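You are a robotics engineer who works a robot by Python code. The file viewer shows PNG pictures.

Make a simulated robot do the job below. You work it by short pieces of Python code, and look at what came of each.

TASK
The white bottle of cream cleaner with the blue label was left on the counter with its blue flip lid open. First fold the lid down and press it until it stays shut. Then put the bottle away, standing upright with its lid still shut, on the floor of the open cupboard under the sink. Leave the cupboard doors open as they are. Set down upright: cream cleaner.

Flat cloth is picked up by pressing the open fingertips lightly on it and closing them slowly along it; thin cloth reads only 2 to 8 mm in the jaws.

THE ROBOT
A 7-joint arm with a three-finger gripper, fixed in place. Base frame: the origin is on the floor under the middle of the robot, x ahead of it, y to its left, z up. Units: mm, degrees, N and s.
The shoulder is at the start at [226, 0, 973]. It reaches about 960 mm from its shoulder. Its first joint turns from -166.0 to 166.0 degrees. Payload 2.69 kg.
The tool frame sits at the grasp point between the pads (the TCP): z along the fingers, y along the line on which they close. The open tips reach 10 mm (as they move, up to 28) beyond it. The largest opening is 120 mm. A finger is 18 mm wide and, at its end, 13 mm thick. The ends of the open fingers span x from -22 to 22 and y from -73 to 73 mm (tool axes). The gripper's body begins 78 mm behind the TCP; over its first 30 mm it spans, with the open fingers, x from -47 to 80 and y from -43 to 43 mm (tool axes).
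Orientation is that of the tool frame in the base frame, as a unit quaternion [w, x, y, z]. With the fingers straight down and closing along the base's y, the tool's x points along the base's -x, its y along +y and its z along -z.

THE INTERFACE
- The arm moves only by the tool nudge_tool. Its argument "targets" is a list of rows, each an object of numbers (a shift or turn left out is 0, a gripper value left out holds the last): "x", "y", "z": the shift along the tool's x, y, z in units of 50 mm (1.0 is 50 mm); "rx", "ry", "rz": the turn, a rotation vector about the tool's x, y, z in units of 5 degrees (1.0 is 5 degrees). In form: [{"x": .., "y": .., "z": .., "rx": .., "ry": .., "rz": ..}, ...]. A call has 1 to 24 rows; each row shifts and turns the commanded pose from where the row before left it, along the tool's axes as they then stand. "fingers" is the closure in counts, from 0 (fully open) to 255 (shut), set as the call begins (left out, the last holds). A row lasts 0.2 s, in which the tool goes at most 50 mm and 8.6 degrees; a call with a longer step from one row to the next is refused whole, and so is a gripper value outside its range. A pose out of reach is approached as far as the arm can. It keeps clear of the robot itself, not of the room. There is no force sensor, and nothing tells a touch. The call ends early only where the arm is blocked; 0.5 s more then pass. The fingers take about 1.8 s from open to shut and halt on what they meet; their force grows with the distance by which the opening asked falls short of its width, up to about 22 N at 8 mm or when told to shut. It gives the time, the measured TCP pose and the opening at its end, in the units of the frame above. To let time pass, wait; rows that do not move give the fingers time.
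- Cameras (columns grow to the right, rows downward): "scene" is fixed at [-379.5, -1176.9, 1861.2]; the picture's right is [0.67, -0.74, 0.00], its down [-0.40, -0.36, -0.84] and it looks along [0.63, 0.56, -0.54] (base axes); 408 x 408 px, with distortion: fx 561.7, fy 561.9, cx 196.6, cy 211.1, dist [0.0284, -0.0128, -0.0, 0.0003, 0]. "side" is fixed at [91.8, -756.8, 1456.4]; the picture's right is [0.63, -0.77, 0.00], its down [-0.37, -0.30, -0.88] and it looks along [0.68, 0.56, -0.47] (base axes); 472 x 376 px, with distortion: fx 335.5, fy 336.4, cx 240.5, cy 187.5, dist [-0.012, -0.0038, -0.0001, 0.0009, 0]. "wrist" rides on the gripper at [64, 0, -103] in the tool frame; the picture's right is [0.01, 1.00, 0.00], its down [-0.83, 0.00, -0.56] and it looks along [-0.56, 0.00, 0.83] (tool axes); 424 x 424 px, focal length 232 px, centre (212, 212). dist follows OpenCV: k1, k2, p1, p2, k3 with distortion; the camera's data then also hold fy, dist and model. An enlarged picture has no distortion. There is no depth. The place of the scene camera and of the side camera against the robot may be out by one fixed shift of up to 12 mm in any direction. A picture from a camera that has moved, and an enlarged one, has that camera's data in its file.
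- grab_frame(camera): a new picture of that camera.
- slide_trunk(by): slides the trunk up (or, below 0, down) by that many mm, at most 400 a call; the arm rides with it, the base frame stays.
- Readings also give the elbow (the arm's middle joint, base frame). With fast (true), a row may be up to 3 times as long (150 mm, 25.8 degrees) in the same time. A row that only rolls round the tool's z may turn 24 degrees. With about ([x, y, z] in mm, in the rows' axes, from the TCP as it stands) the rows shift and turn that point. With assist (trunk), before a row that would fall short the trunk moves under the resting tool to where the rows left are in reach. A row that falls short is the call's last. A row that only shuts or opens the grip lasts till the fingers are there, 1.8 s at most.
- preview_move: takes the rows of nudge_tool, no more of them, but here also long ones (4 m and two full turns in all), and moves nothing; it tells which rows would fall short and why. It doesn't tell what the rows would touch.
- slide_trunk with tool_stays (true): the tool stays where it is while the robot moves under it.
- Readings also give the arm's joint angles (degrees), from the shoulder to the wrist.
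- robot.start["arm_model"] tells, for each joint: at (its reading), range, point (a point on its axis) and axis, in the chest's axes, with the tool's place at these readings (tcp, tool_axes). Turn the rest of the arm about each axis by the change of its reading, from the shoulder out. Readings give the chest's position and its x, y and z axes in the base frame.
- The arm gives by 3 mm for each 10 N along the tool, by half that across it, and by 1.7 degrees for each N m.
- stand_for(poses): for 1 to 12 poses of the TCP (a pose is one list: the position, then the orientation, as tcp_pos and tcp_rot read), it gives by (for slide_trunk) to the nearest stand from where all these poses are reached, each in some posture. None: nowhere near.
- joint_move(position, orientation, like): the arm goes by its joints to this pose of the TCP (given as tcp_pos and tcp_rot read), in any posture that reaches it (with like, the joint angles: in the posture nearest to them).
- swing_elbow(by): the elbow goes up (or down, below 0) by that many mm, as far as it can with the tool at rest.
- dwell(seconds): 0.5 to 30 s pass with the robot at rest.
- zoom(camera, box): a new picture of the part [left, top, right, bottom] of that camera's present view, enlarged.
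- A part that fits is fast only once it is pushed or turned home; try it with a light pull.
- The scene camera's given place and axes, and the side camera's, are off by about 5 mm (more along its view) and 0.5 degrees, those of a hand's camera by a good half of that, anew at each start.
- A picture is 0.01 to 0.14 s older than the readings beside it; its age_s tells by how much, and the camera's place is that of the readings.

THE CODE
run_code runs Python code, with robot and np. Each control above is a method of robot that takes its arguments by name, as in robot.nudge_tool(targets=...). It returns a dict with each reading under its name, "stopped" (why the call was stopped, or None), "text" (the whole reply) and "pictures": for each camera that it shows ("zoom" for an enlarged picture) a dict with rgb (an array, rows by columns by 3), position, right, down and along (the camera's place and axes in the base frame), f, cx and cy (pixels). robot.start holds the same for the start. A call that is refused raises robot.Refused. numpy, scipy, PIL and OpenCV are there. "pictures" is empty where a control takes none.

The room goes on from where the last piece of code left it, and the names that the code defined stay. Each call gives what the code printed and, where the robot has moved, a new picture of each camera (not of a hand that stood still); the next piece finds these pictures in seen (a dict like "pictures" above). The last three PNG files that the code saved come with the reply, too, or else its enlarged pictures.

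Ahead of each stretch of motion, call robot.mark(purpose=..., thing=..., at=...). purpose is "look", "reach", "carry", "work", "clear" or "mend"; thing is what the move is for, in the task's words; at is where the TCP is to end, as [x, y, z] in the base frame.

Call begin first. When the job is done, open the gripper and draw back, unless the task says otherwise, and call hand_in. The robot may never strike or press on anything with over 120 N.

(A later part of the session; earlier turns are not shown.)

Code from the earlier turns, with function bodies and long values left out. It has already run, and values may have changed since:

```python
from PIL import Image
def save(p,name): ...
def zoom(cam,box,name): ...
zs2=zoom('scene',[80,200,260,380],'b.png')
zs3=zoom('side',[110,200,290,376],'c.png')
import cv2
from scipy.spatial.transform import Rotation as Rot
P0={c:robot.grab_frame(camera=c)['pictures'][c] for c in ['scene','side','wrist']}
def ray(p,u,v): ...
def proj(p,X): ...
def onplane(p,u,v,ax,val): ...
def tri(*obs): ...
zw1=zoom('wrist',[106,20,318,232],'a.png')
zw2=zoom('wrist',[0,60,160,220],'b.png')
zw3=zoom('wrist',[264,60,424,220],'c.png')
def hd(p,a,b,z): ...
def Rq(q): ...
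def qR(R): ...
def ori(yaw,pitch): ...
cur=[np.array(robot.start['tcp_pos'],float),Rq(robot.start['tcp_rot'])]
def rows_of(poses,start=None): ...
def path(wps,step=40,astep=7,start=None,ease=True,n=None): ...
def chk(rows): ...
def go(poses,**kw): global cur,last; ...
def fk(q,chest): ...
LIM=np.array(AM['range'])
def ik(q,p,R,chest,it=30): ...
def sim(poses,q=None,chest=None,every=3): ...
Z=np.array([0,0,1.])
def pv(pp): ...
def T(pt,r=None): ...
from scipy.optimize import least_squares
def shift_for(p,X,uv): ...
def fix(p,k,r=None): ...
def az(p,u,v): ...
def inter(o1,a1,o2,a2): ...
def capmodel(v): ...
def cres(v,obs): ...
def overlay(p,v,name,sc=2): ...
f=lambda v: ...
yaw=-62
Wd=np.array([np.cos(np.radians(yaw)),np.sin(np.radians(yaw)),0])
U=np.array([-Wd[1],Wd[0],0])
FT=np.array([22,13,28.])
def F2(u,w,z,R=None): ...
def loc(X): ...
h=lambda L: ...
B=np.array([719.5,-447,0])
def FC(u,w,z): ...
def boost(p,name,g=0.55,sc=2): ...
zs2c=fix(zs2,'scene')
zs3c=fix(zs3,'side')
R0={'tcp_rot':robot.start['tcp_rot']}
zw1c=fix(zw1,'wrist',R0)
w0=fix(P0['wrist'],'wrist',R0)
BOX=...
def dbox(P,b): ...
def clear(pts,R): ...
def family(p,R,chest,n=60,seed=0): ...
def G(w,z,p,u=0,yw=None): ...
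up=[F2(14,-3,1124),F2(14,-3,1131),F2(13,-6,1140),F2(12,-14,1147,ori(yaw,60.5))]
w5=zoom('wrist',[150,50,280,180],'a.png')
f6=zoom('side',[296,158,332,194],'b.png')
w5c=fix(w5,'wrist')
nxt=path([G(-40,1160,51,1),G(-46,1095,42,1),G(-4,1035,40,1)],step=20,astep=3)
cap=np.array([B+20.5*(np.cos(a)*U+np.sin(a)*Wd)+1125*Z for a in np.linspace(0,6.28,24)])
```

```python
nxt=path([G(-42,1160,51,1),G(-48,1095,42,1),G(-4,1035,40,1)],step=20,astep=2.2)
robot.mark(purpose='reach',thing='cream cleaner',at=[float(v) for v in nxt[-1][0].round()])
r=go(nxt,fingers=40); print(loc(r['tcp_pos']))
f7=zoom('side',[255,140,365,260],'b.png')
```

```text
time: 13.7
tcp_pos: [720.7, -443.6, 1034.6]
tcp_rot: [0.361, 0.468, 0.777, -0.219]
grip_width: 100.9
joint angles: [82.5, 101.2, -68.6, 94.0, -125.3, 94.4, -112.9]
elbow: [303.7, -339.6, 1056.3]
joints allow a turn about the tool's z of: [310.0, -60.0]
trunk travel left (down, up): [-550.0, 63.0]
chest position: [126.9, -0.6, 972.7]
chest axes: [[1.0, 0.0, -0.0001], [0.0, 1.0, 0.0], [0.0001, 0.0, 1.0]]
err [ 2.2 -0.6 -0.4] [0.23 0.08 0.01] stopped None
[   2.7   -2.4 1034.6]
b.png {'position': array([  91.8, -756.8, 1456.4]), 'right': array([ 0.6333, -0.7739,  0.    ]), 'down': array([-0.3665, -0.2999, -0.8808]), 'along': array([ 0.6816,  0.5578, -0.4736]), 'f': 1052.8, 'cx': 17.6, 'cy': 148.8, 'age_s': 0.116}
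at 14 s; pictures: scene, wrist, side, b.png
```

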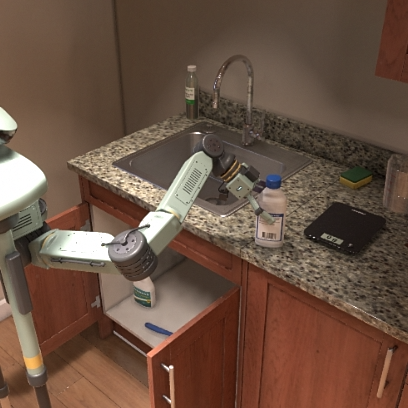

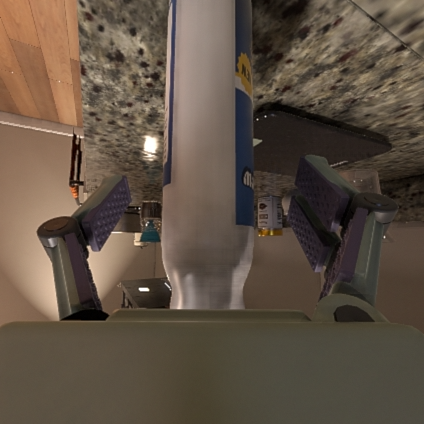

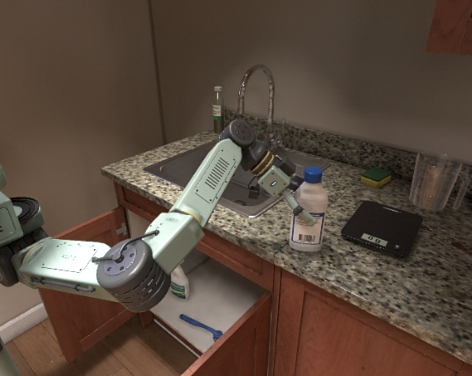

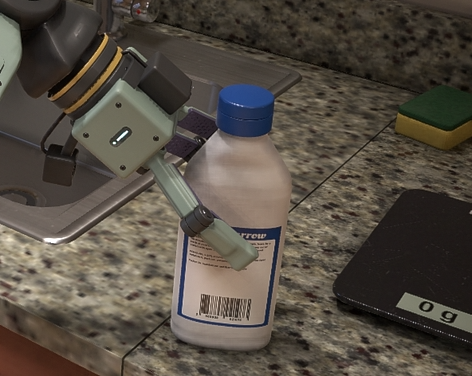

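```python
r=robot.nudge_tool(targets=[{}],fingers=255); last=r; print(r['text'])
f8=zoom('side',[255,140,365,260],'b.png')
```

```text
time: 15.3
tcp_pos: [719.9, -443.8, 1035.4]
tcp_rot: [0.363, 0.465, 0.778, -0.216]
grip_width: 45.0
joint angles: [82.8, 101.0, -68.4, 94.3, -125.2, 94.0, -113.1]
elbow: [302.7, -342.5, 1055.0]
joints allow a turn about the tool's z of: [310.0, -60.0]
trunk travel left (down, up): [-550.0, 63.0]
chest position: [126.8, -0.6, 972.7]
chest axes: [[1.0, 0.0, 0.0], [0.0, 1.0, 0.0001], [0.0, -0.0001, 1.0]]
b.png {'position': array([  91.8, -756.8, 1456.4]), 'right': array([ 0.6333, -0.7739,  0.    ]), 'down': array([-0.3665, -0.2999, -0.8808]), 'along': array([ 0.6816,  0.5578, -0.4736]), 'f': 1052.8, 'cx': 17.6, 'cy': 148.8, 'age_s': 0.117}
at 15 s; pictures: scene, wrist, side, b.png
```

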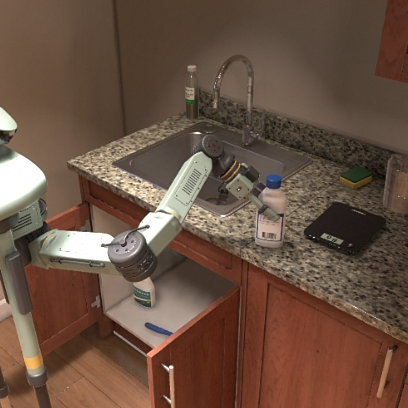

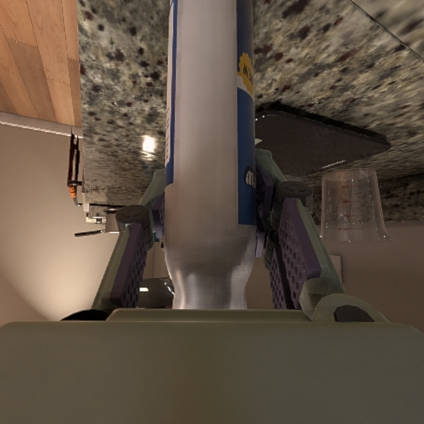

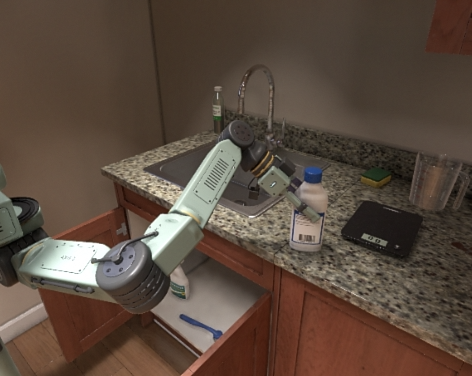

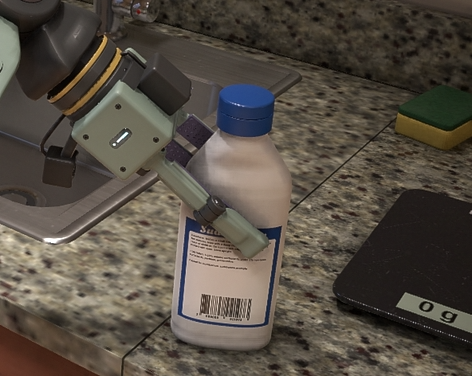

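```python
MID=LIM.mean(1); RNG=(LIM[:,1]-LIM[:,0])/2
def ik2(q,p,R,chest,k):
    q,e,pts=ik(q,p,R,chest)
    pts,ax,Rc=fk(q,chest)
    J=np.array([np.r_[np.cross(ax[i],pts[-1]-pts[i])/200,ax[i]] for i in range(7)]).T
    n=np.linalg.svd(J)[2][-1]
    g=-((q-MID)/RNG)**3/RNG*100
    q=q+k*n*(n@g)
    return ik(q,p,R,chest)
q0=[63.8,118.9,-62.8,46.3,-109.4,108.5,-138.6]
for k in (0,1,2,4,8):
    q=np.array(q0)
    for p,R in nxt: q,e,pts=ik2(q,p,R,last['chest position'],k)
    print(k,q.round(),pts[3].round())
def sim2(poses,q,chest,k=0,every=2,show=True):
    worst=(999,)
    for i,(p,R) in enumerate(poses):
        ch=np.array(chest[i] if np.ndim(chest)==2 else chest)
        q,e,pts=ik2(q,p,R,ch,k); c=clear(pts,R); worst=min(worst,c)
        if show and (i%every==0 or i==len(poses)-1): print(' ',i,p.round(),q.round(),'e',round(e),'elb',pts[3].round(),c)
    return q,worst
ch=np.array(last['chest position'])
for k in (0,2):
    print('k',k)
    s1=path([(cur[0]+[-8,10,40],cur[1]),([650,-200,1075],ori(-38,40)),([575,20,1030],ori(-20,40))])
    q,w=sim2(s1,np.array(last['joint angles']),ch,k,4)
    s2=[(s1[-1][0]-Z*d,s1[-1][1]) for d in np.linspace(40,400,10)]
    q,w=sim2(s2,q,[ch-Z*d for d in np.linspace(40,400,10)],0,3)
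    s3=path([([640,40,480],ori(-12,40)),([860,50,350],ori(-5,40)),([880,50,280],ori(-5,40))],start=s2[-1])
    q,w=sim2(s3,q,ch-400*Z,k,2)
```

```text
0 [  83.  101.  -68.   95. -125.   94. -113.] [ 303. -345. 1054.]
1 [  83.  102.  -69.   95. -124.   94. -112.] [ 301. -344. 1059.]
2 [  84.  103.  -70.   95. -124.   93. -112.] [ 299. -343. 1063.]
4 [  84.  104.  -71.   95. -122.   92. -111.] [ 296. -342. 1070.]
8 [  84.  105.  -72.   95. -121.   91. -110.] [ 293. -340. 1078.]
k 0
  0 [ 716. -441. 1052.] [  83.  102.  -67.   94. -124.   95. -114.] e 0 elb [ 303. -342. 1063.] (138, 'hand', 'counter')
  4 [ 683. -336. 1075.] [  87.  103.  -59.  111. -116.  100. -113.] e 0 elb [ 276. -346. 1070.] (161, 'hand', 'counter')
  8 [ 640. -166. 1074.] [  82.  105.  -49.  129. -103.  106. -102.] e 0 elb [ 302. -336. 1085.] (168, 'hand', 'counter')
  12 [ 590.  -20. 1042.] [ 69. 111. -46. 142. -93. 108. -84.] e 0 elb [ 368. -298. 1122.] (163, 'hand', 'counter')
  14 [ 575.   20. 1030.] [ 64. 113. -46. 144. -90. 108. -78.] e 0 elb [ 390. -277. 1139.] (163, 'hand', 'counter')
  0 [575.  20. 990.] [ 64. 113. -46. 144. -90. 108. -78.] e 0 elb [ 390. -277. 1099.] (133, 'hand', 'counter')
  3 [575.  20. 870.] [ 64. 113. -46. 144. -90. 108. -78.] e 0 elb [ 390. -277.  979.] (78, 'hand', 'counter')
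  6 [575.  20. 750.] [ 64. 113. -46. 144. -90. 108. -78.] e 0 elb [ 390. -277.  859.] (58, 'elbow', 'doorR')
  9 [575.  20. 630.] [ 64. 113. -46. 144. -90. 108. -78.] e 0 elb [ 390. -277.  739.] (11, 'elbow', 'doorR')
  0 [578.  22. 616.] [ 64. 113. -48. 146. -92. 107. -77.] e 0 elb [ 393. -278.  734.] (10, 'elbow', 'doorR')
  2 [599.  31. 550.] [  62.  110.  -62.  147. -104.  101.  -74.] e 22 elb [ 409. -280.  712.] (8, 'elbow', 'doorR')
  4 [634.  39. 488.] [  60.  107.  -78.  147. -120.   94.  -74.] e 22 elb [ 427. -279.  687.] (9, 'elbow', 'doorR')
  6 [688.  44. 445.] [  57.  104.  -90.  143. -131.   87.  -78.] e 0 elb [ 446. -274.  662.] (14, 'elbow', 'doorR')
  8 [765.  47. 412.] [  53.  101.  -97.  130. -137.   78.  -84.] e 0 elb [ 469. -261.  638.] (27, 'elbow', 'doorR')
  10 [835.  50. 377.] [  48.   97. -102.  117. -141.   69.  -89.] e 0 elb [ 493. -243.  612.] (45, 'elbow', 'doorR')
  12 [871.  50. 323.] [  44.   92. -106.  108. -146.   64.  -90.] e 0 elb [ 508. -228.  578.] (60, 'elbow', 'doorR')
  14 [880.  50. 280.] [  43.   88. -110.  104. -151.   61.  -89.] e 0 elb [ 513. -220.  550.] (68, 'elbow', 'doorR')
k 2
  0 [ 716. -441. 1052.] [  83.  103.  -67.   94. -124.   95. -114.] e 0 elb [ 303. -342. 1064.] (138, 'hand', 'counter')
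  4 [ 683. -336. 1075.] [  87.  103.  -59.  111. -115.   99. -112.] e 0 elb [ 274. -345. 1073.] (161, 'hand', 'counter')
  8 [ 640. -166. 1074.] [  83.  106.  -50.  129. -103.  104. -101.] e 0 elb [ 295. -335. 1093.] (168, 'hand', 'counter')
  12 [ 590.  -20. 1042.] [ 71. 112. -46. 142. -92. 106. -84.] e 0 elb [ 355. -298. 1133.] (163, 'hand', 'counter')
  14 [ 575.   20. 1030.] [ 66. 116. -46. 144. -89. 105. -78.] e 0 elb [ 376. -278. 1151.] (163, 'hand', 'counter')
  0 [575.  20. 990.] [ 66. 116. -46. 144. -89. 105. -78.] e 0 elb [ 376. -278. 1111.] (133, 'hand', 'counter')
  3 [575.  20. 870.] [ 66. 116. -46. 144. -89. 105. -78.] e 0 elb [ 376. -278.  991.] (78, 'hand', 'counter')
  6 [575.  20. 750.] [ 66. 116. -46. 144. -89. 105. -78.] e 0 elb [ 376. -278.  871.] (67, 'elbow', 'doorR')
  9 [575.  20. 630.] [ 66. 116. -46. 144. -89. 105. -78.] e 0 elb [ 376. -278.  751.] (10, 'elbow', 'doorR')
  0 [578.  22. 616.] [ 66. 115. -48. 146. -91. 104. -77.] e 0 elb [ 379. -278.  747.] (10, 'elbow', 'doorR')
  2 [599.  31. 550.] [  64.  113.  -62.  147. -103.   97.  -74.] e 23 elb [ 398. -278.  729.] (10, 'elbow', 'doorR')
  4 [634.  39. 488.] [  61.  110.  -79.  147. -119.   91.  -73.] e 22 elb [ 421. -276.  704.] (12, 'elbow', 'doorR')
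  6 [688.  44. 445.] [  57.  107.  -91.  143. -130.   85.  -76.] e 0 elb [ 444. -271.  676.] (17, 'elbow', 'doorR')
  8 [765.  47. 412.] [  52.  103.  -98.  130. -136.   77.  -83.] e 0 elb [ 469. -258.  648.] (30, 'elbow', 'doorR')
  10 [835.  50. 377.] [  48.   99. -102.  117. -140.   69.  -88.] e 0 elb [ 493. -241.  619.] (47, 'elbow', 'doorR')
  12 [871.  50. 323.] [  44.   93. -107.  108. -146.   63.  -90.] e 0 elb [ 508. -227.  582.] (61, 'elbow', 'doorR')
  14 [880.  50. 280.] [  43.   89. -110.  104. -150.   61.  -89.] e 0 elb [ 514. -220.  553.] (68, 'elbow', 'doorR')
at 15 s; pictures: none, as the robot has not moved
```

```python
def trial(y1,z1,yw1,D,yf,ywf,show=False,x1=575):
    s1=path([(cur[0]+[-8,10,40],cur[1]),([650,-230,1075],ori((yaw+yw1)/2,40)),([x1+5,y1-90,1040],ori(yw1-4,40)),([x1,y1,z1],ori(yw1,40))],step=45)
    qs=[];worst=(999,)
    q=np.array(last['joint angles'])
    s2=[(s1[-1][0]-Z*d,s1[-1][1]) for d in np.linspace(D/4,D,4)]; c2=[ch-Z*d for d in np.linspace(D/4,D,4)]
    zz=z1-D
    s3=path([([680,(2*y1+yf)/3,min(zz-30,480)],ori((2*yw1+ywf)/3,40)),([860,yf,350],ori(ywf,40)),([885,yf,278],ori(ywf,40))],start=s2[-1],step=45)
    em=0
    for (p,R),c in zip(s1+s2+s3,[ch]*len(s1)+c2+[ch-D*Z]*len(s3)):
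        q,e,pts=ik(q,p,R,c); cl=clear(pts,R); worst=min(worst,cl); qs.append(q); em=max(em,e)
        if show: print(p.round(),q.round(),round(e),pts[3].round(),pts[5].round(),cl)
    qs=np.array(qs); m=np.minimum(qs-LIM[:,0],LIM[:,1]-qs).min(0)
    return worst,m.round(),round(em),s1,s3
for y1,z1,yw1,D,yf,ywf in [(80,950,-30,400,60,-5),(110,950,-30,400,60,-5),(110,900,-25,400,60,-5),(140,900,-20,400,60,-5),(140,950,-20,400,60,-5),(110,950,-35,400,60,-10),(140,950,-20,350,60,0),(120,1000,-25,400,60,0)]:
    print((y1,z1,yw1,D,yf,ywf),trial(y1,z1,yw1,D,yf,ywf)[:3])
```

```text
(80, 950, -30, 400, 60, -5) ((72, 'elbow', 'doorR'), array([78.,  0., 32.,  3., 16., -0., 58.]), 0)
(110, 950, -30, 400, 60, -5) ((72, 'hand', 'counter'), array([78., -0., 32.,  6., 16., -0., 58.]), 0)
(110, 900, -25, 400, 60, -5) ((75, 'hand', 'counter'), array([77., -0., 30.,  0., 16.,  1., 57.]), 0)
(140, 900, -20, 400, 60, -5) ((70, 'elbow', 'counter'), array([77., -0., 30.,  2., 16.,  3., 57.]), 0)
(140, 950, -20, 400, 60, -5) ((71, 'elbow', 'doorR'), array([77., -0., 32.,  5., 16.,  4., 57.]), 0)
(110, 950, -35, 400, 60, -10) ((68, 'hand', 'counter'), array([78., -0., 31.,  8., 17., -0., 58.]), 1)
(140, 950, -20, 350, 60, 0) ((74, 'elbow', 'doorR'), array([77., -0., 25.,  4.,  9.,  4., 57.]), 0)
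(120, 1000, -25, 400, 60, 0) ((58, 'elbow', 'doorR'), array([77., -0., 33.,  7., 14.,  1., 57.]), 0)
at 15 s; pictures: none, as the robot has not moved
```

```python
w,m,e,s1,s3=trial(125,940,-20,400,60,-5,True)
print(w,m,e,chk(rows_of(s1)),pv(s1))
```

```text
[ 716. -440. 1054.] [  83.  103.  -67.   94. -124.   95. -114.] 0 [ 303. -342. 1065.] [ 631. -281. 1205.] (140, 'hand', 'counter')
[ 709. -431. 1075.] [  83.  104.  -65.   94. -122.   97. -115.] 0 [ 301. -339. 1075.] [ 623. -272. 1226.] (161, 'hand', 'counter')
[ 698. -403. 1075.] [  85.  103.  -63.  100. -120.   97. -115.] 0 [ 286. -343. 1071.] [ 600. -252. 1226.] (161, 'hand', 'counter')
[ 685. -361. 1075.] [  87.  103.  -60.  107. -117.   99. -114.] 0 [ 276. -346. 1070.] [ 576. -218. 1226.] (161, 'hand', 'counter')
[ 672. -312. 1075.] [  87.  103.  -57.  115. -114.  101. -111.] 0 [ 273. -346. 1070.] [ 552. -177. 1226.] (162, 'hand', 'counter')
[ 659. -262. 1075.] [  87.  103.  -54.  121. -110.  103. -108.] 0 [ 276. -345. 1073.] [ 529. -137. 1226.] (164, 'hand', 'counter')
[ 646. -217. 1075.] [  85.  103.  -51.  126. -107.  105. -105.] 0 [ 284. -342. 1078.] [ 509. -101. 1226.] (167, 'hand', 'counter')
[ 633. -174. 1073.] [  83.  105.  -49.  130. -103.  107. -101.] 0 [ 297. -337. 1087.] [ 490.  -64. 1225.] (170, 'hand', 'counter')
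[ 619. -129. 1070.] [  79.  107.  -47.  133. -100.  109.  -95.] 0 [ 314. -328. 1098.] [ 471.  -26. 1221.] (172, 'hand', 'counter')
[ 606.  -85. 1065.] [ 75. 109. -46. 136. -96. 111. -89.] 0 [ 336. -315. 1113.] [ 453.   11. 1216.] (173, 'hand', 'counter')
[ 594.  -42. 1058.] [ 70. 112. -46. 139. -92. 111. -83.] 0 [ 359. -298. 1130.] [ 437.   46. 1209.] (173, 'hand', 'counter')
[ 585.   -2. 1050.] [ 65. 115. -46. 140. -90. 111. -78.] 0 [ 382. -276. 1148.] [ 424.   79. 1201.] (171, 'hand', 'counter')
[ 580.   34. 1040.] [ 60. 118. -48. 141. -88. 110. -73.] 0 [ 403. -253. 1163.] [ 415.  108. 1192.] (167, 'hand', 'counter')
[ 578.   67. 1020.] [ 54. 121. -53. 142. -88. 108. -67.] 0 [ 422. -225. 1178.] [ 411.  136. 1172.] (153, 'hand', 'counter')
[576.  96. 985.] [ 48. 124. -61. 143. -90. 105. -60.] 0 [ 442. -195. 1189.] [ 408.  162. 1137.] (129, 'hand', 'counter')
[575. 116. 955.] [ 42. 124. -68. 144. -93. 104. -54.] 0 [ 465. -169. 1186.] [ 406.  179. 1106.] (109, 'hand', 'counter')
[575. 125. 940.] [ 39. 124. -72. 145. -95. 103. -52.] 0 [ 475. -156. 1185.] [ 406.  187. 1091.] (101, 'hand', 'counter')
[575. 125. 840.] [ 39. 124. -72. 145. -95. 103. -52.] 0 [ 475. -156. 1085.] [406. 187. 991.] (77, 'hand', 'counter')
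[575. 125. 740.] [ 39. 124. -72. 145. -95. 103. -52.] 0 [ 475. -156.  985.] [406. 187. 891.] (94, 'hand', 'counter')
[575. 125. 640.] [ 39. 124. -72. 145. -95. 103. -52.] 0 [ 475. -156.  885.] [406. 187. 791.] (92, 'elbow', 'counter')
[575. 125. 540.] [ 39. 124. -72. 145. -95. 103. -52.] 0 [ 475. -156.  785.] [406. 187. 691.] (111, 'elbow', 'counter')
[588. 122. 533.] [ 39. 123. -74. 144. -98. 102. -54.] 0 [ 476. -162.  779.] [418. 182. 685.] (113, 'elbow', 'counter')
[615. 117. 519.] [  41.  122.  -78.  143. -104.   99.  -57.] 0 [ 478. -173.  767.] [444. 173. 670.] (115, 'elbow', 'doorR')
[650. 110. 498.] [  43.  119.  -84.  141. -112.   94.  -61.] 0 [ 480. -186.  752.] [478. 161. 649.] (102, 'elbow', 'doorR')
[685. 102. 477.] [  44.  117.  -90.  138. -118.   89.  -65.] 0 [ 484. -196.  736.] [511. 148. 628.] (92, 'elbow', 'doorR')
[722.  93. 455.] [  44.  114.  -94.  134. -124.   84.  -70.] 0 [ 486. -205.  719.] [546. 133. 607.] (83, 'elbow', 'doorR')
[760.  82. 434.] [  45.  112.  -99.  129. -129.   78.  -74.] 0 [ 490. -213.  702.] [583. 117. 585.] (75, 'elbow', 'doorR')
[797.  72. 411.] [  45.  109. -103.  123. -133.   72.  -78.] 0 [ 495. -216.  684.] [619. 101. 562.] (72, 'elbow', 'doorR')
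[829.  64. 386.] [  44.  106. -106.  117. -136.   67.  -81.] 0 [ 502. -217.  665.] [651.  87. 538.] (71, 'elbow', 'doorR')
[855.  60. 358.] [  43.  103. -109.  112. -140.   62.  -83.] 0 [ 510. -215.  644.] [675.  78. 510.] (73, 'elbow', 'doorR')
[872.  60. 324.] [  40.  100. -112.  108. -143.   60.  -83.] 0 [ 520. -208.  620.] [692.  76. 476.] (80, 'elbow', 'doorR')
[882.  60. 293.] [  39.   96. -114.  104. -147.   58.  -82.] 0 [ 527. -201.  597.] [702.  76. 444.] (87, 'elbow', 'doorR')
[885.  60. 278.] [  38.   95. -115.  103. -148.   58.  -82.] 0 [ 529. -198.  587.] [705.  76. 429.] (90, 'elbow', 'doorR')
(71, 'elbow', 'doorR') [77. -0. 32.  2. 16.  4. 57.] 0 (17, np.float64(51.8), np.float64(4.3)) every row is in reach
at 15 s; pictures: scene, wrist, side
```

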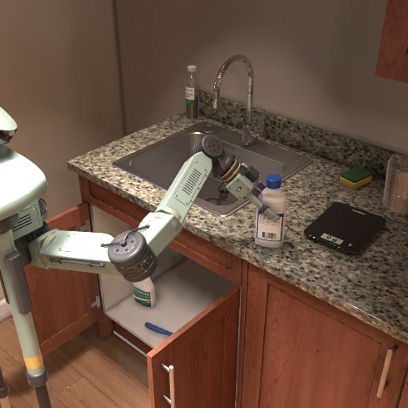

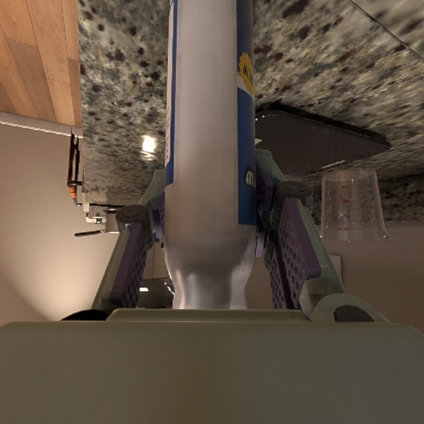

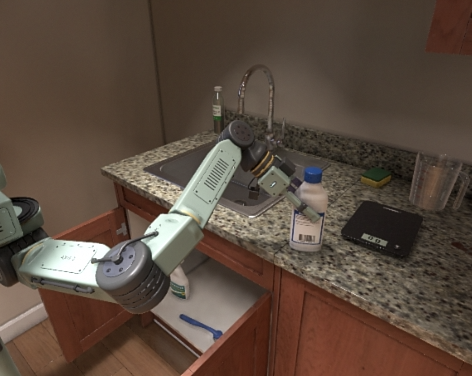

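```python
wg=seen['wrist']
p0=cur[0].copy()
lift=[(p0+[0,0,5],cur[1]),(p0+[-1,1,16],cur[1]),(p0+[-4,6,30],cur[1]),(p0+[-8,14,40],cur[1])]
robot.mark(purpose='carry',thing='cream cleaner',at=[885,60,280])
r=go(lift)
f9=zoom('side',[245,125,365,260],'b.png')
```

```text
time: 16.5
tcp_pos: [708.6, -429.8, 1074.1]
tcp_rot: [0.363, 0.465, 0.778, -0.218]
grip_width: 45.0
joint angles: [82.6, 103.9, -64.9, 93.6, -122.5, 97.3, -114.5]
elbow: [301.7, -339.4, 1075.3]
joints allow a turn about the tool's z of: [300.0, -60.0]
trunk travel left (down, up): [-550.0, 63.0]
chest position: [127.2, -0.7, 972.6]
chest axes: [[1.0, 0.0, -0.0005], [0.0, 1.0, 0.0002], [0.0005, -0.0002, 1.0]]
err [-1.9 -0.8 -0.9] [-0.11 -0.08 -0.22] stopped None
b.png {'position': array([  91.8, -756.8, 1456.4]), 'right': array([ 0.6333, -0.7739,  0.    ]), 'down': array([-0.3665, -0.2999, -0.8808]), 'along': array([ 0.6816,  0.5578, -0.4736]), 'f': 936.0, 'cx': 55.7, 'cy': 174.0, 'age_s': 0.067}
at 16 s; pictures: scene, wrist, side, b.png
```

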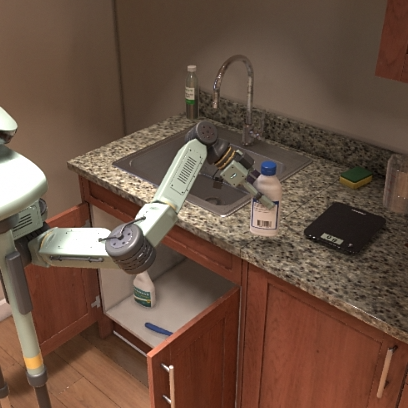

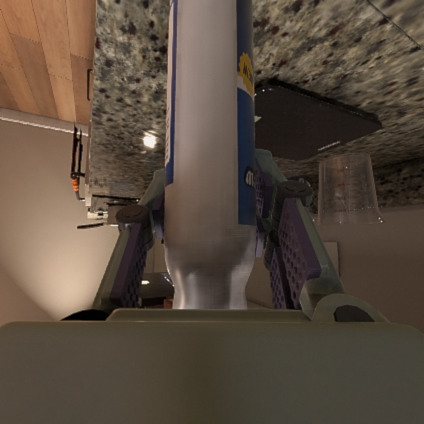

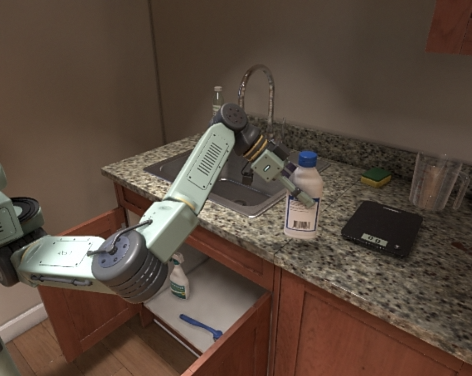

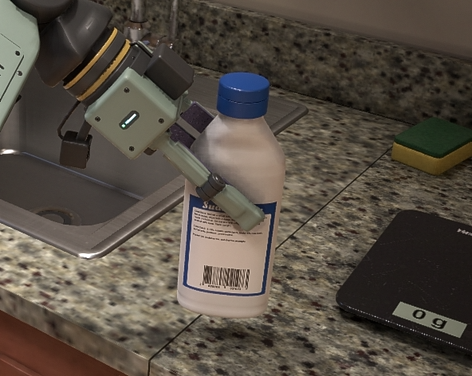

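```python
s1=path([([645,-225,1077],ori(-41,40)),([579,35,1045],ori(-24,40)),([573,125,945],ori(-20,40))],step=42)
print(chk(rows_of(s1))); t=pv(s1); print(t)
if t.startswith('every'):
    r=go(s1)
    pts,_,Rc=fk(np.array(r['joint angles']),r['chest position'])
    print([clear(pts-Z*d,Rc) for d in (0,100,200,300,400)])
```

```text
(17, np.float64(43.6), np.float64(4.0))
every row is in reach
time: 20.3
tcp_pos: [572.2, 121.9, 947.3]
tcp_rot: [0.416, 0.157, 0.893, -0.074]
grip_width: 45.0
joint angles: [38.5, 121.3, -69.2, 144.8, -94.9, 107.0, -53.4]
elbow: [479.1, -165.2, 1167.9]
joints allow a turn about the tool's z of: [220.0, -110.0]
trunk travel left (down, up): [-550.0, 63.0]
chest position: [126.1, -0.4, 972.5]
chest axes: [[1.0, 0.0001, -0.0005], [-0.0001, 1.0, 0.0002], [0.0005, -0.0002, 1.0]]
err [-0.8 -3.1  2.3] [ 0.04  0.03 -0.08] stopped None
[(109, 'hand', 'counter'), (80, 'hand', 'counter'), (93, 'hand', 'counter'), (85, 'elbow', 'counter'), (112, 'elbow', 'counter')]
at 20 s; pictures: scene, wrist, side
```

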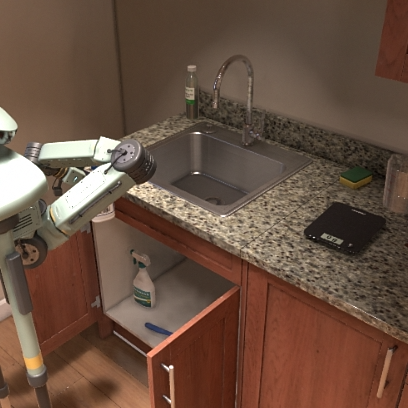

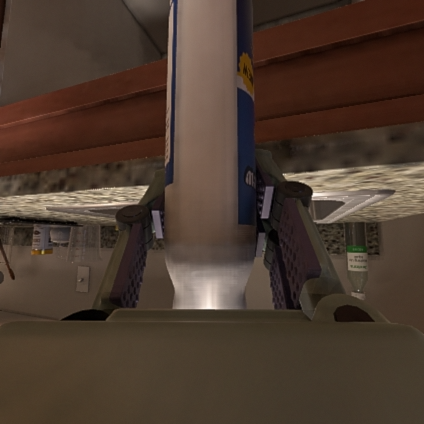

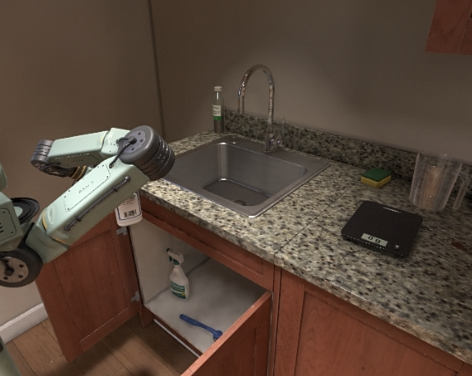

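```python
r=robot.slide_trunk(by=-400); last=r; print(r['text'])
cur[0]=cur[0]-400*Z
print(np.array(r['tcp_pos'])-cur[0])
wv=robot.grab_frame(camera='wrist')['pictures']['wrist']
im=(255*(np.asarray(wv['rgb'])[::-1,::-1]/255.)**0.7).astype(np.uint8); Image.fromarray(im).resize((848,848),Image.LANCZOS).save('a.png')
```

```text
time: 25.6
tcp_pos: [572.8, 122.6, 548.1]
tcp_rot: [0.416, 0.157, 0.893, -0.074]
grip_width: 45.0
joint angles: [38.5, 121.2, -69.3, 144.8, -95.0, 106.9, -53.4]
elbow: [482.7, -162.4, 771.5]
trunk travel left (down, up): [-150.0, 463.0]
chest position: [127.0, -1.0, 574.3]
chest axes: [[1.0, 0.0, -0.0003], [0.0, 1.0, -0.0001], [0.0003, 0.0001, 1.0]]
[-0.2 -2.4  3.1]
at 26 s; pictures: scene, wrist, side, a.png
```

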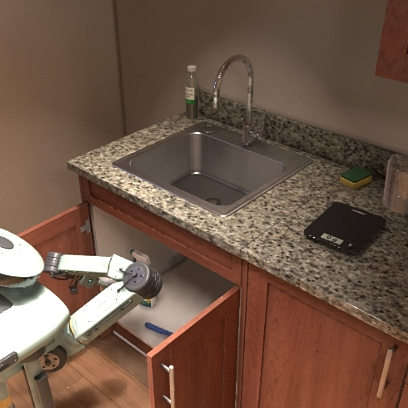

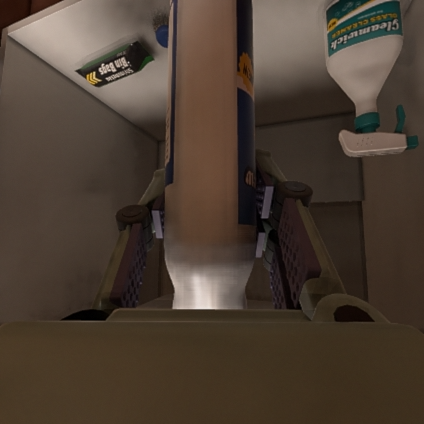

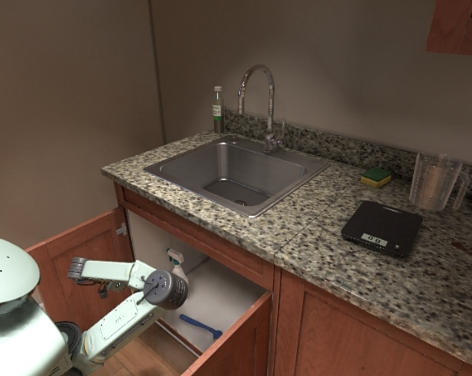

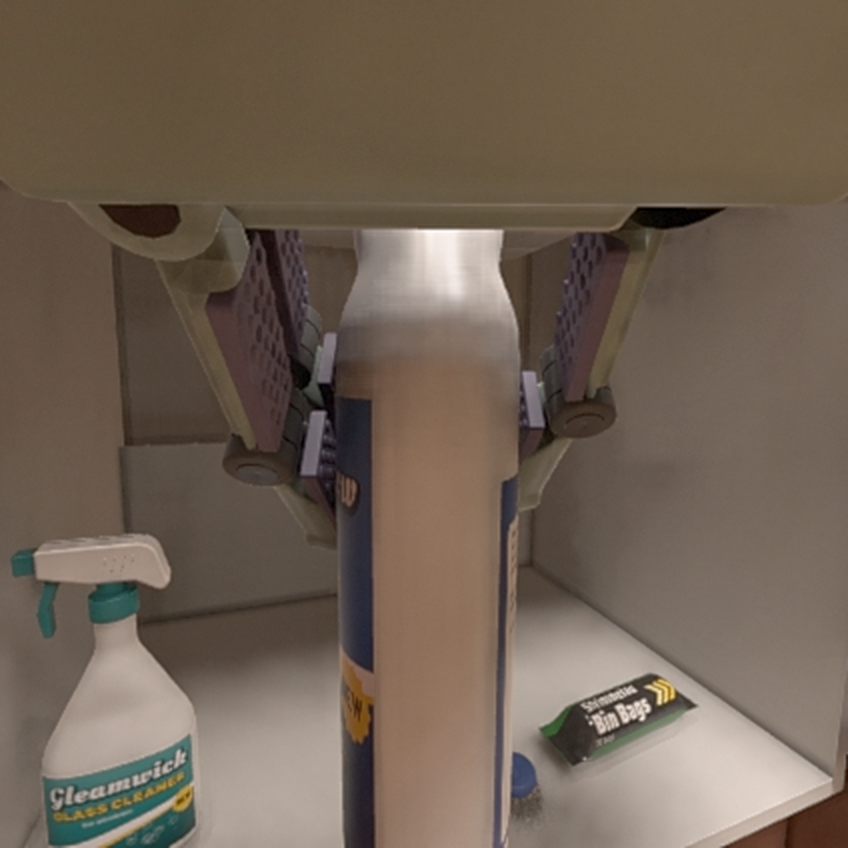

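```python
w6=zoom('wrist',[0,0,90,90],'a.png'); w6c=fix(w6,'wrist'); boost(w6,'a.png',0.7)
w7=zoom('wrist',[110,0,200,90],'b.png'); w7c=fix(w7,'wrist')
boost(zw2,'c.png',0.8)
wvc=fix(wv,'wrist')
print('corner',tri((wvc,8.5,34.5),(zw1c,25,160)))
print('drain',onplane(w0,202,247,2,720).round())
for z in (140,150,160): print(z,'front edge',onplane(wvc,8.5,34.5,2,z).round(),onplane(wvc,70,0,2,z).round(),'back',onplane(wvc,157,141,2,z).round(),onplane(wvc,355,112,2,z).round(),'start wrist',onplane(zw1c,25,160,2,z).round(),onplane(zw1c,377,162,2,z).round(),'side',onplane(zs3c,118,222,2,z).round(),onplane(zs3c,243,325,2,z).round())
```

```text
a.png {'position': array([460.1, 164. , 565.6]), 'right': array([ 0.3379,  0.9412, -0.0051]), 'down': array([ 0.106 , -0.0327,  0.9939]), 'along': array([ 0.9352, -0.3363, -0.1109]), 'f': 1090.4, 'cx': 998.8, 'cy': 998.8, 'age_s': 0.025}
b.png {'position': array([460.1, 164. , 565.6]), 'right': array([ 0.3379,  0.9412, -0.0051]), 'down': array([ 0.106 , -0.0327,  0.9939]), 'along': array([ 0.9352, -0.3363, -0.1109]), 'f': 1090.4, 'cx': 480.5, 'cy': 998.8, 'age_s': 0.025}
corner (array([ 709.3, -351.8,  170.3]), [1.5, 1.5])
drain [1.003e+03 1.000e+00 7.200e+02]
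140 front edge [ 730. -391.  140.] [ 721. -203.  140.] back [1298. -397.  140.] [1313.  365.  140.] start wrist [ 712. -364.  140.] [711. 373. 140.] side [709. 381. 140.] [705. -36. 140.]
150 front edge [ 724. -378.  150.] [ 715. -195.  150.] back [1278. -384.  150.] [1293.  361.  150.] start wrist [ 711. -360.  150.] [710. 369. 150.] side [704. 372. 150.] [701. -41. 150.]
160 front edge [ 717. -365.  160.] [ 708. -186.  160.] back [1258. -371.  160.] [1273.  356.  160.] start wrist [ 709. -356.  160.] [709. 366. 160.] side [700. 364. 160.] [696. -47. 160.]
at 26 s; pictures: a.png, b.png, c.png
```

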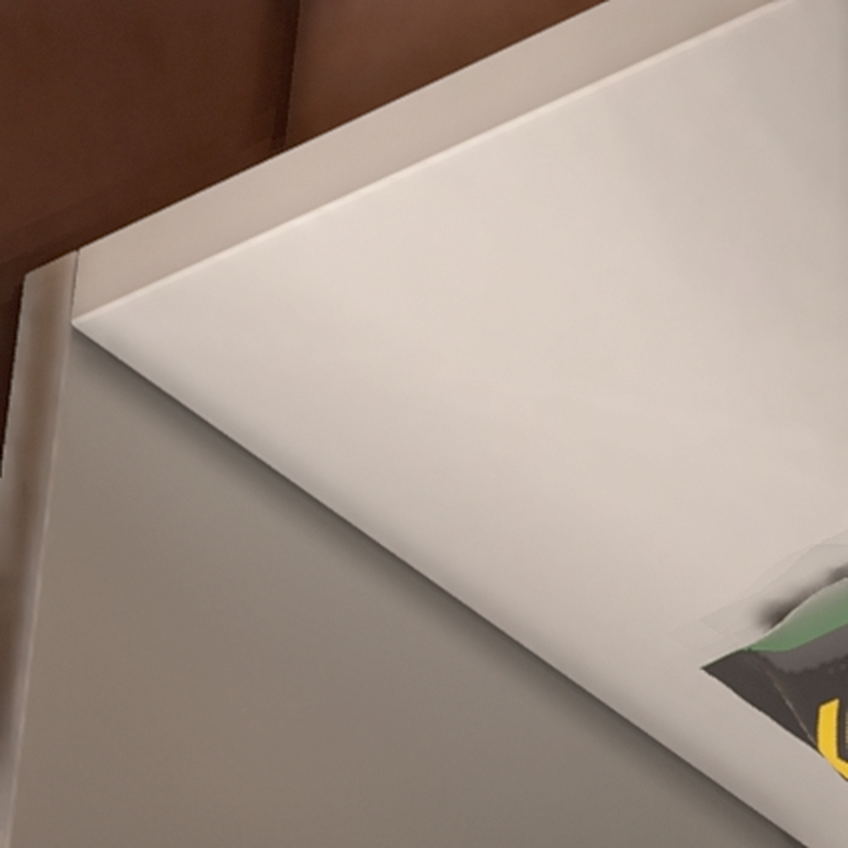

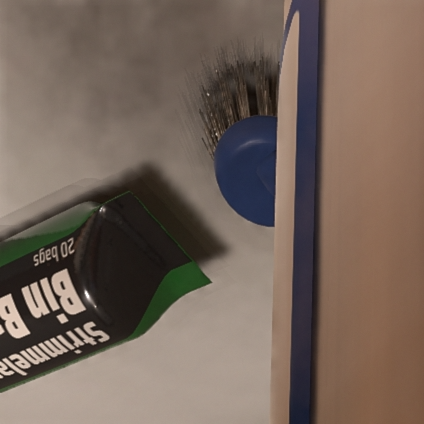

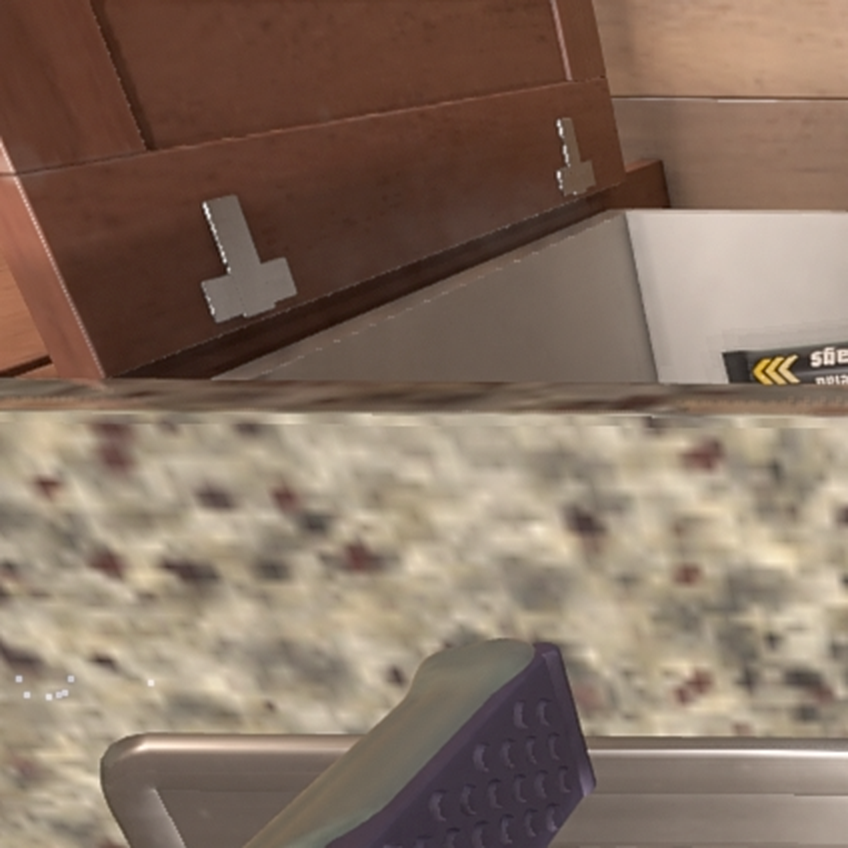

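```python
s3=path([([680,103,480],ori(-15,40)),([850,64,372],ori(-6,40)),([885,60,322],ori(-5,40))],step=36)
print(chk(rows_of(s3)))
q,w=sim2(s3,np.array(last['joint angles']),last['chest position'],0,2); print(w)
t=pv(s3+[(np.array([885,60,275.]),ori(-5,40))]); print(t)
if t.startswith('every') and w[0]>45:
    robot.mark(purpose='carry',thing='cream cleaner',at=[885,60,286])
    r=go(s3)
    wv2=robot.grab_frame(camera='wrist')['pictures']['wrist']
    im=(255*(np.asarray(wv2['rgb'])/255.)**0.6).astype(np.uint8); Image.fromarray(im).resize((848,848),Image.LANCZOS).save('a.png')
    g1=zoom('side',[150,240,270,360],'b.png')
    g2=zoom('scene',[120,250,230,360],'c.png')
```

```text
(13, np.float64(36.2), np.float64(1.5))
  0 [583. 123. 539.] [ 38. 121. -72. 145. -98. 106. -54.] e 0 elb [ 487. -163.  767.] (109, 'elbow', 'counter')
  2 [635. 112. 507.] [  41.  117.  -81.  142. -110.   99.  -61.] e 0 elb [ 488. -185.  744.] (103, 'elbow', 'doorR')
  4 [694. 100. 471.] [  44.  113.  -90.  137. -121.   90.  -68.] e 0 elb [ 490. -204.  718.] (84, 'elbow', 'doorR')
  6 [756.  85. 437.] [  45.  110.  -97.  129. -130.   81.  -75.] e 0 elb [ 493. -216.  691.] (72, 'elbow', 'doorR')
  8 [815.  70. 401.] [  44.  106. -103.  120. -135.   71.  -81.] e 0 elb [ 500. -220.  663.] (68, 'elbow', 'doorR')
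  10 [864.  62. 355.] [  42.  101. -108.  110. -140.   63.  -85.] e 0 elb [ 514. -214.  630.] (74, 'elbow', 'doorR')
  12 [885.  60. 322.] [  40.   97. -111.  105. -144.   60.  -86.] e 0 elb [ 523. -207.  607.] (81, 'elbow', 'doorR')
(68, 'elbow', 'doorR')
every row is in reach
time: 29.3
tcp_pos: [883.2, 59.0, 324.2]
tcp_rot: [0.419, 0.04, 0.907, -0.02]
grip_width: 45.0
joint angles: [40.9, 96.3, -109.2, 105.1, -143.1, 60.8, -87.7]
elbow: [519.8, -211.1, 598.9]
joints allow a turn about the tool's z of: [120.0, -120.0]
trunk travel left (down, up): [-150.0, 463.0]
chest position: [126.4, 0.3, 572.0]
chest axes: [[1.0, 0.0, -0.0007], [0.0, 1.0, 0.0], [0.0007, 0.0, 1.0]]
err [-1.8 -1.   2.2] [ 0.2   0.4  -0.04] stopped None
b.png {'position': array([  91.8, -756.8, 1456.4]), 'right': array([ 0.6333, -0.7739,  0.    ]), 'down': array([-0.3665, -0.2999, -0.8808]), 'along': array([ 0.6816,  0.5578, -0.4736]), 'f': 1047.0, 'cx': 332.0, 'cy': -163.5, 'age_s': 0.12}
c.png {'position': array([ -379.5, -1176.9,  1861.2]), 'right': array([ 0.6681, -0.7441,  0.    ]), 'down': array([-0.4   , -0.3591, -0.8433]), 'along': array([ 0.6274,  0.5634, -0.5375]), 'f': 2084.1, 'cx': 284.0, 'cy': -143.9, 'age_s': 0.075}
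at 29 s; pictures: scene, wrist, side, a.png, b.png, c.png
```

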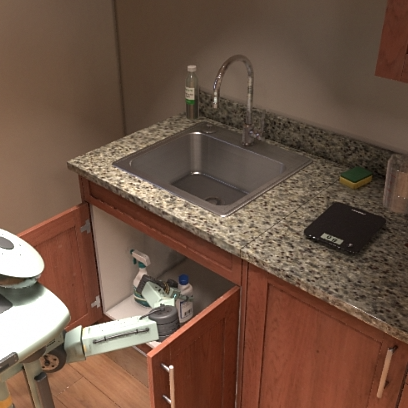

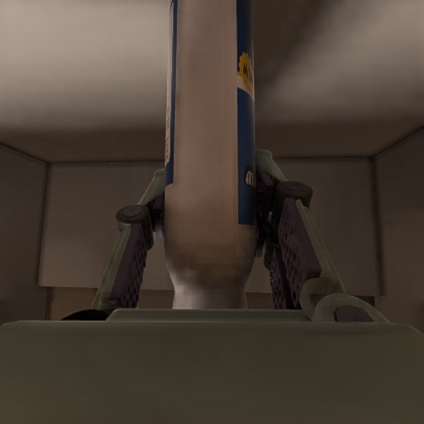

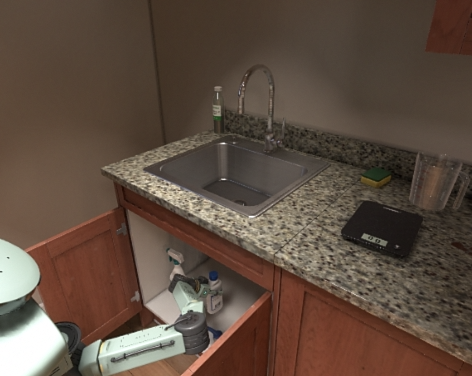

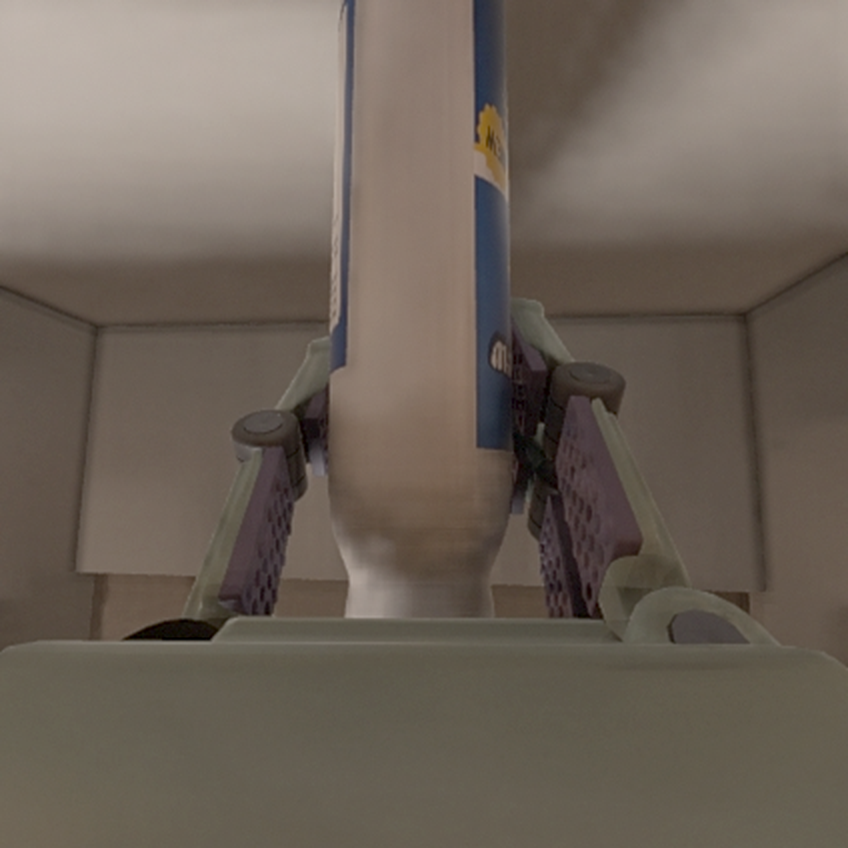

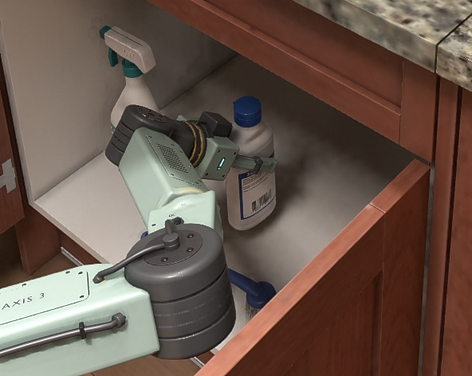

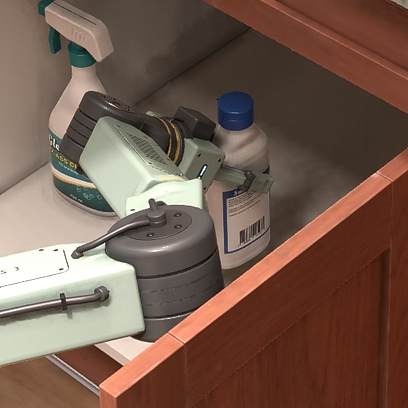

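```python
wv2c=fix(wv2,'wrist')
print('back -y',tri((wvc,157.3,140.8),(wv2c,48.3,162.8)))
print('panel top +y',tri((wvc,363,201),(wv2c,382,295)))
def rotcam(p,a,b):
    q=dict(p); Gm=Rot.from_rotvec(np.radians(a)*p['right']+np.radians(b)*p['down'])
    for k in ('right','down','along'): q[k]=Gm.apply(p[k])
    return q
def res(v):
    zf,xb,yl,yr,xf,a,b=v; o=[]
    def pt(p,X,uv): o.extend((proj(rotcam(p,a,b),X)[0]-uv)*231.5/p['f'])
    pt(wvc,[xb,yr,zf],(157.3,140.8)); pt(wv2c,[xb,yr,zf],(48.3,162.8)); pt(wv2c,[xb,yl,zf],(373.3,157.8))
    pt(w6c,[xf,yr,zf],(36,161.3)); pt(zw1c,[xf,yr,zf],(25,160)); pt(zw1c,[xf,yl,zf],(377,162)); pt(fix(zw2,'wrist',R0),[xf,yr,zf],(312,105))
    for p,uv in ((zs3c,(118,222)),(zs2c,(55,255))): o.extend((proj(p,[xf,yl,zf])[0]-uv)*231.5/p['f']*.5)
    return np.r_[o,a*1.5,b*1.5]
sol=least_squares(res,[160,1260,360,-360,710,0,0]); print(sol.x.round(1),sol.fun.round(1))
print(np.sqrt(np.diag(np.linalg.inv(sol.jac.T@sol.jac))).round(1)*0.7)
```

```text
back -y (array([1265.8, -372.4,  157.8]), [2.5, 2.5])
panel top +y (array([1261.6,  360.4,  448.3]), [2.7, 2.7])
[ 1.7100e+02  1.2495e+03  3.5990e+02 -3.5430e+02  7.1220e+02 -3.0000e-01
  1.0000e-01] [ 1.6  0.2 -0.1  1.1  0.4 -1.2 -0.3 -0.  -0.7 -0.2 -1.   0.1  0.   0.2
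  0.8 -0.9  0.2 -0.6 -0.4  0.1]
[1.96 3.15 2.8  3.43 1.89 0.14 0.14]
at 29 s; pictures: none, as the robot has not moved
```

```python
h0=zoom('side',[190,262,250,322],'a.png'); zA=last['tcp_pos'][2]
RP=ori(-5,40)
dn=[(np.array([885,60,z]),RP) for z in (316,308,301,296,292,289)]
r=go(dn)
h1=zoom('side',[190,262,250,322],'b.png')
def track(a,b,box):
    A=cv2.cvtColor(np.asarray(a['rgb']).astype(np.uint8),cv2.COLOR_RGB2GRAY);Bm=cv2.cvtColor(np.asarray(b['rgb']).astype(np.uint8),cv2.COLOR_RGB2GRAY)
    l,t,rr,bb=box; m=cv2.matchTemplate(Bm,A[t:bb,l:rr],cv2.TM_CCOEFF_NORMED); y,x=np.unravel_index(m.argmax(),m.shape); return x-l,y-t,m.max().round(2)
print('expected px per mm down',(proj(h0,[885,60,250])-proj(h0,[885,60,260]))/10)
```

```text
a.png {'position': array([  91.8, -756.8, 1456.4]), 'right': array([ 0.6333, -0.7739,  0.    ]), 'down': array([-0.3665, -0.2999, -0.8808]), 'along': array([ 0.6816,  0.5578, -0.4736]), 'f': 2101.3, 'cx': 365.0, 'cy': -466.0, 'age_s': 0.12}
time: 30.9
tcp_pos: [882.8, 58.4, 290.6]
tcp_rot: [0.42, 0.041, 0.906, -0.02]
grip_width: 45.0
joint angles: [40.1, 93.1, -111.8, 103.6, -147.3, 60.0, -85.9]
elbow: [519.5, -207.2, 579.4]
joints allow a turn about the tool's z of: [110.0, -120.0]
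trunk travel left (down, up): [-150.0, 463.0]
chest position: [126.4, 0.3, 572.0]
chest axes: [[1.0, 0.0, -0.0007], [0.0, 1.0, 0.0], [0.0007, 0.0, 1.0]]
err [-2.2 -1.6  1.6] [0.24 0.25 0.07] stopped None
b.png {'position': array([  91.8, -756.8, 1456.4]), 'right': array([ 0.6333, -0.7739,  0.    ]), 'down': array([-0.3665, -0.2999, -0.8808]), 'along': array([ 0.6816,  0.5578, -0.4736]), 'f': 2101.3, 'cx': 365.0, 'cy': -466.0, 'age_s': 0.07}
expected px per mm down [[0.0527198  0.97020761]]
at 31 s; pictures: scene, wrist, side, a.png, b.png
```

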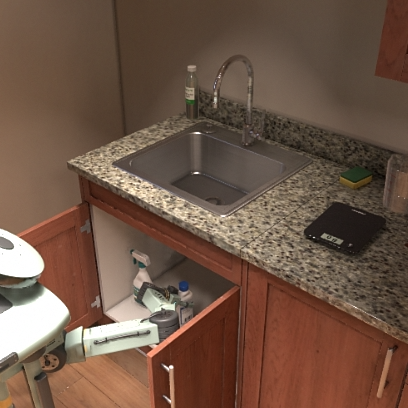

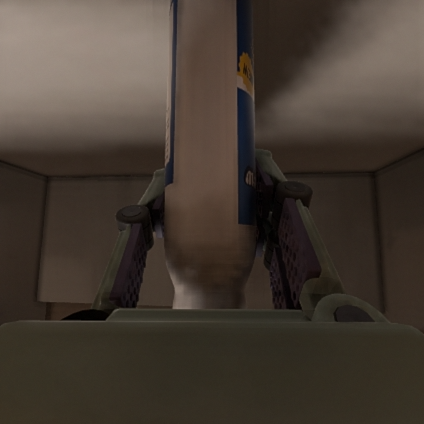

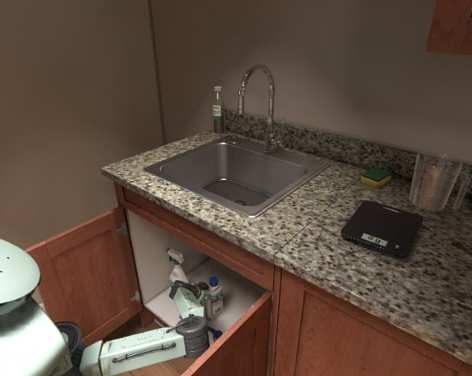

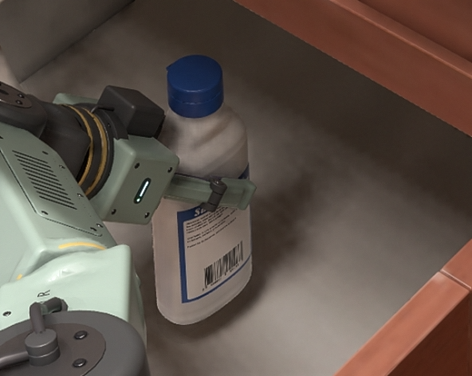

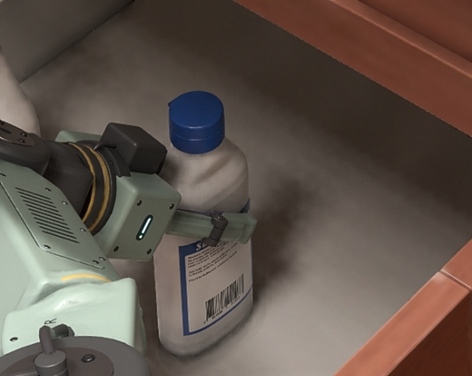

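```python
print(track(h0,h1,(200,235,250,300)),track(h0,h1,(165,52,228,120)))
r=go([(np.array([885,60,z]),RP) for z in (286,284,282)])
h2=zoom('side',[190,262,250,322],'b.png')
print('label',track(h1,h2,(200,270,250,335)),'cap',track(h1,h2,(165,88,228,155)),'hand',track(h1,h2,(110,190,170,260)))
```

```text
(np.int64(1), np.int64(33), np.float32(0.66)) (np.int64(2), np.int64(36), np.float32(0.94))
time: 31.6
tcp_pos: [884.4, 59.2, 289.3]
tcp_rot: [0.422, 0.039, 0.905, -0.021]
grip_width: 45.0
joint angles: [40.0, 92.9, -112.0, 103.4, -147.7, 60.1, -85.7]
elbow: [522.9, -206.3, 579.6]
joints allow a turn about the tool's z of: [100.0, -120.0]
trunk travel left (down, up): [-150.0, 463.0]
chest position: [126.1, 0.3, 572.3]
chest axes: [[1.0, 0.0, 0.0004], [0.0, 1.0, 0.0], [-0.0004, 0.0, 1.0]]
err [-0.6 -0.8  7.3] [ 0.24 -0.01 -0.18] stopped None
b.png {'position': array([  91.8, -756.8, 1456.4]), 'right': array([ 0.6333, -0.7739,  0.    ]), 'down': array([-0.3665, -0.2999, -0.8808]), 'along': array([ 0.6816,  0.5578, -0.4736]), 'f': 2101.3, 'cx': 365.0, 'cy': -466.0, 'age_s': 0.087}
label (np.int64(1), np.int64(0), np.float32(0.95)) cap (np.int64(0), np.int64(0), np.float32(0.98)) hand (np.int64(0), np.int64(0), np.float32(0.94))
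at 32 s; pictures: scene, wrist, side, b.png
```

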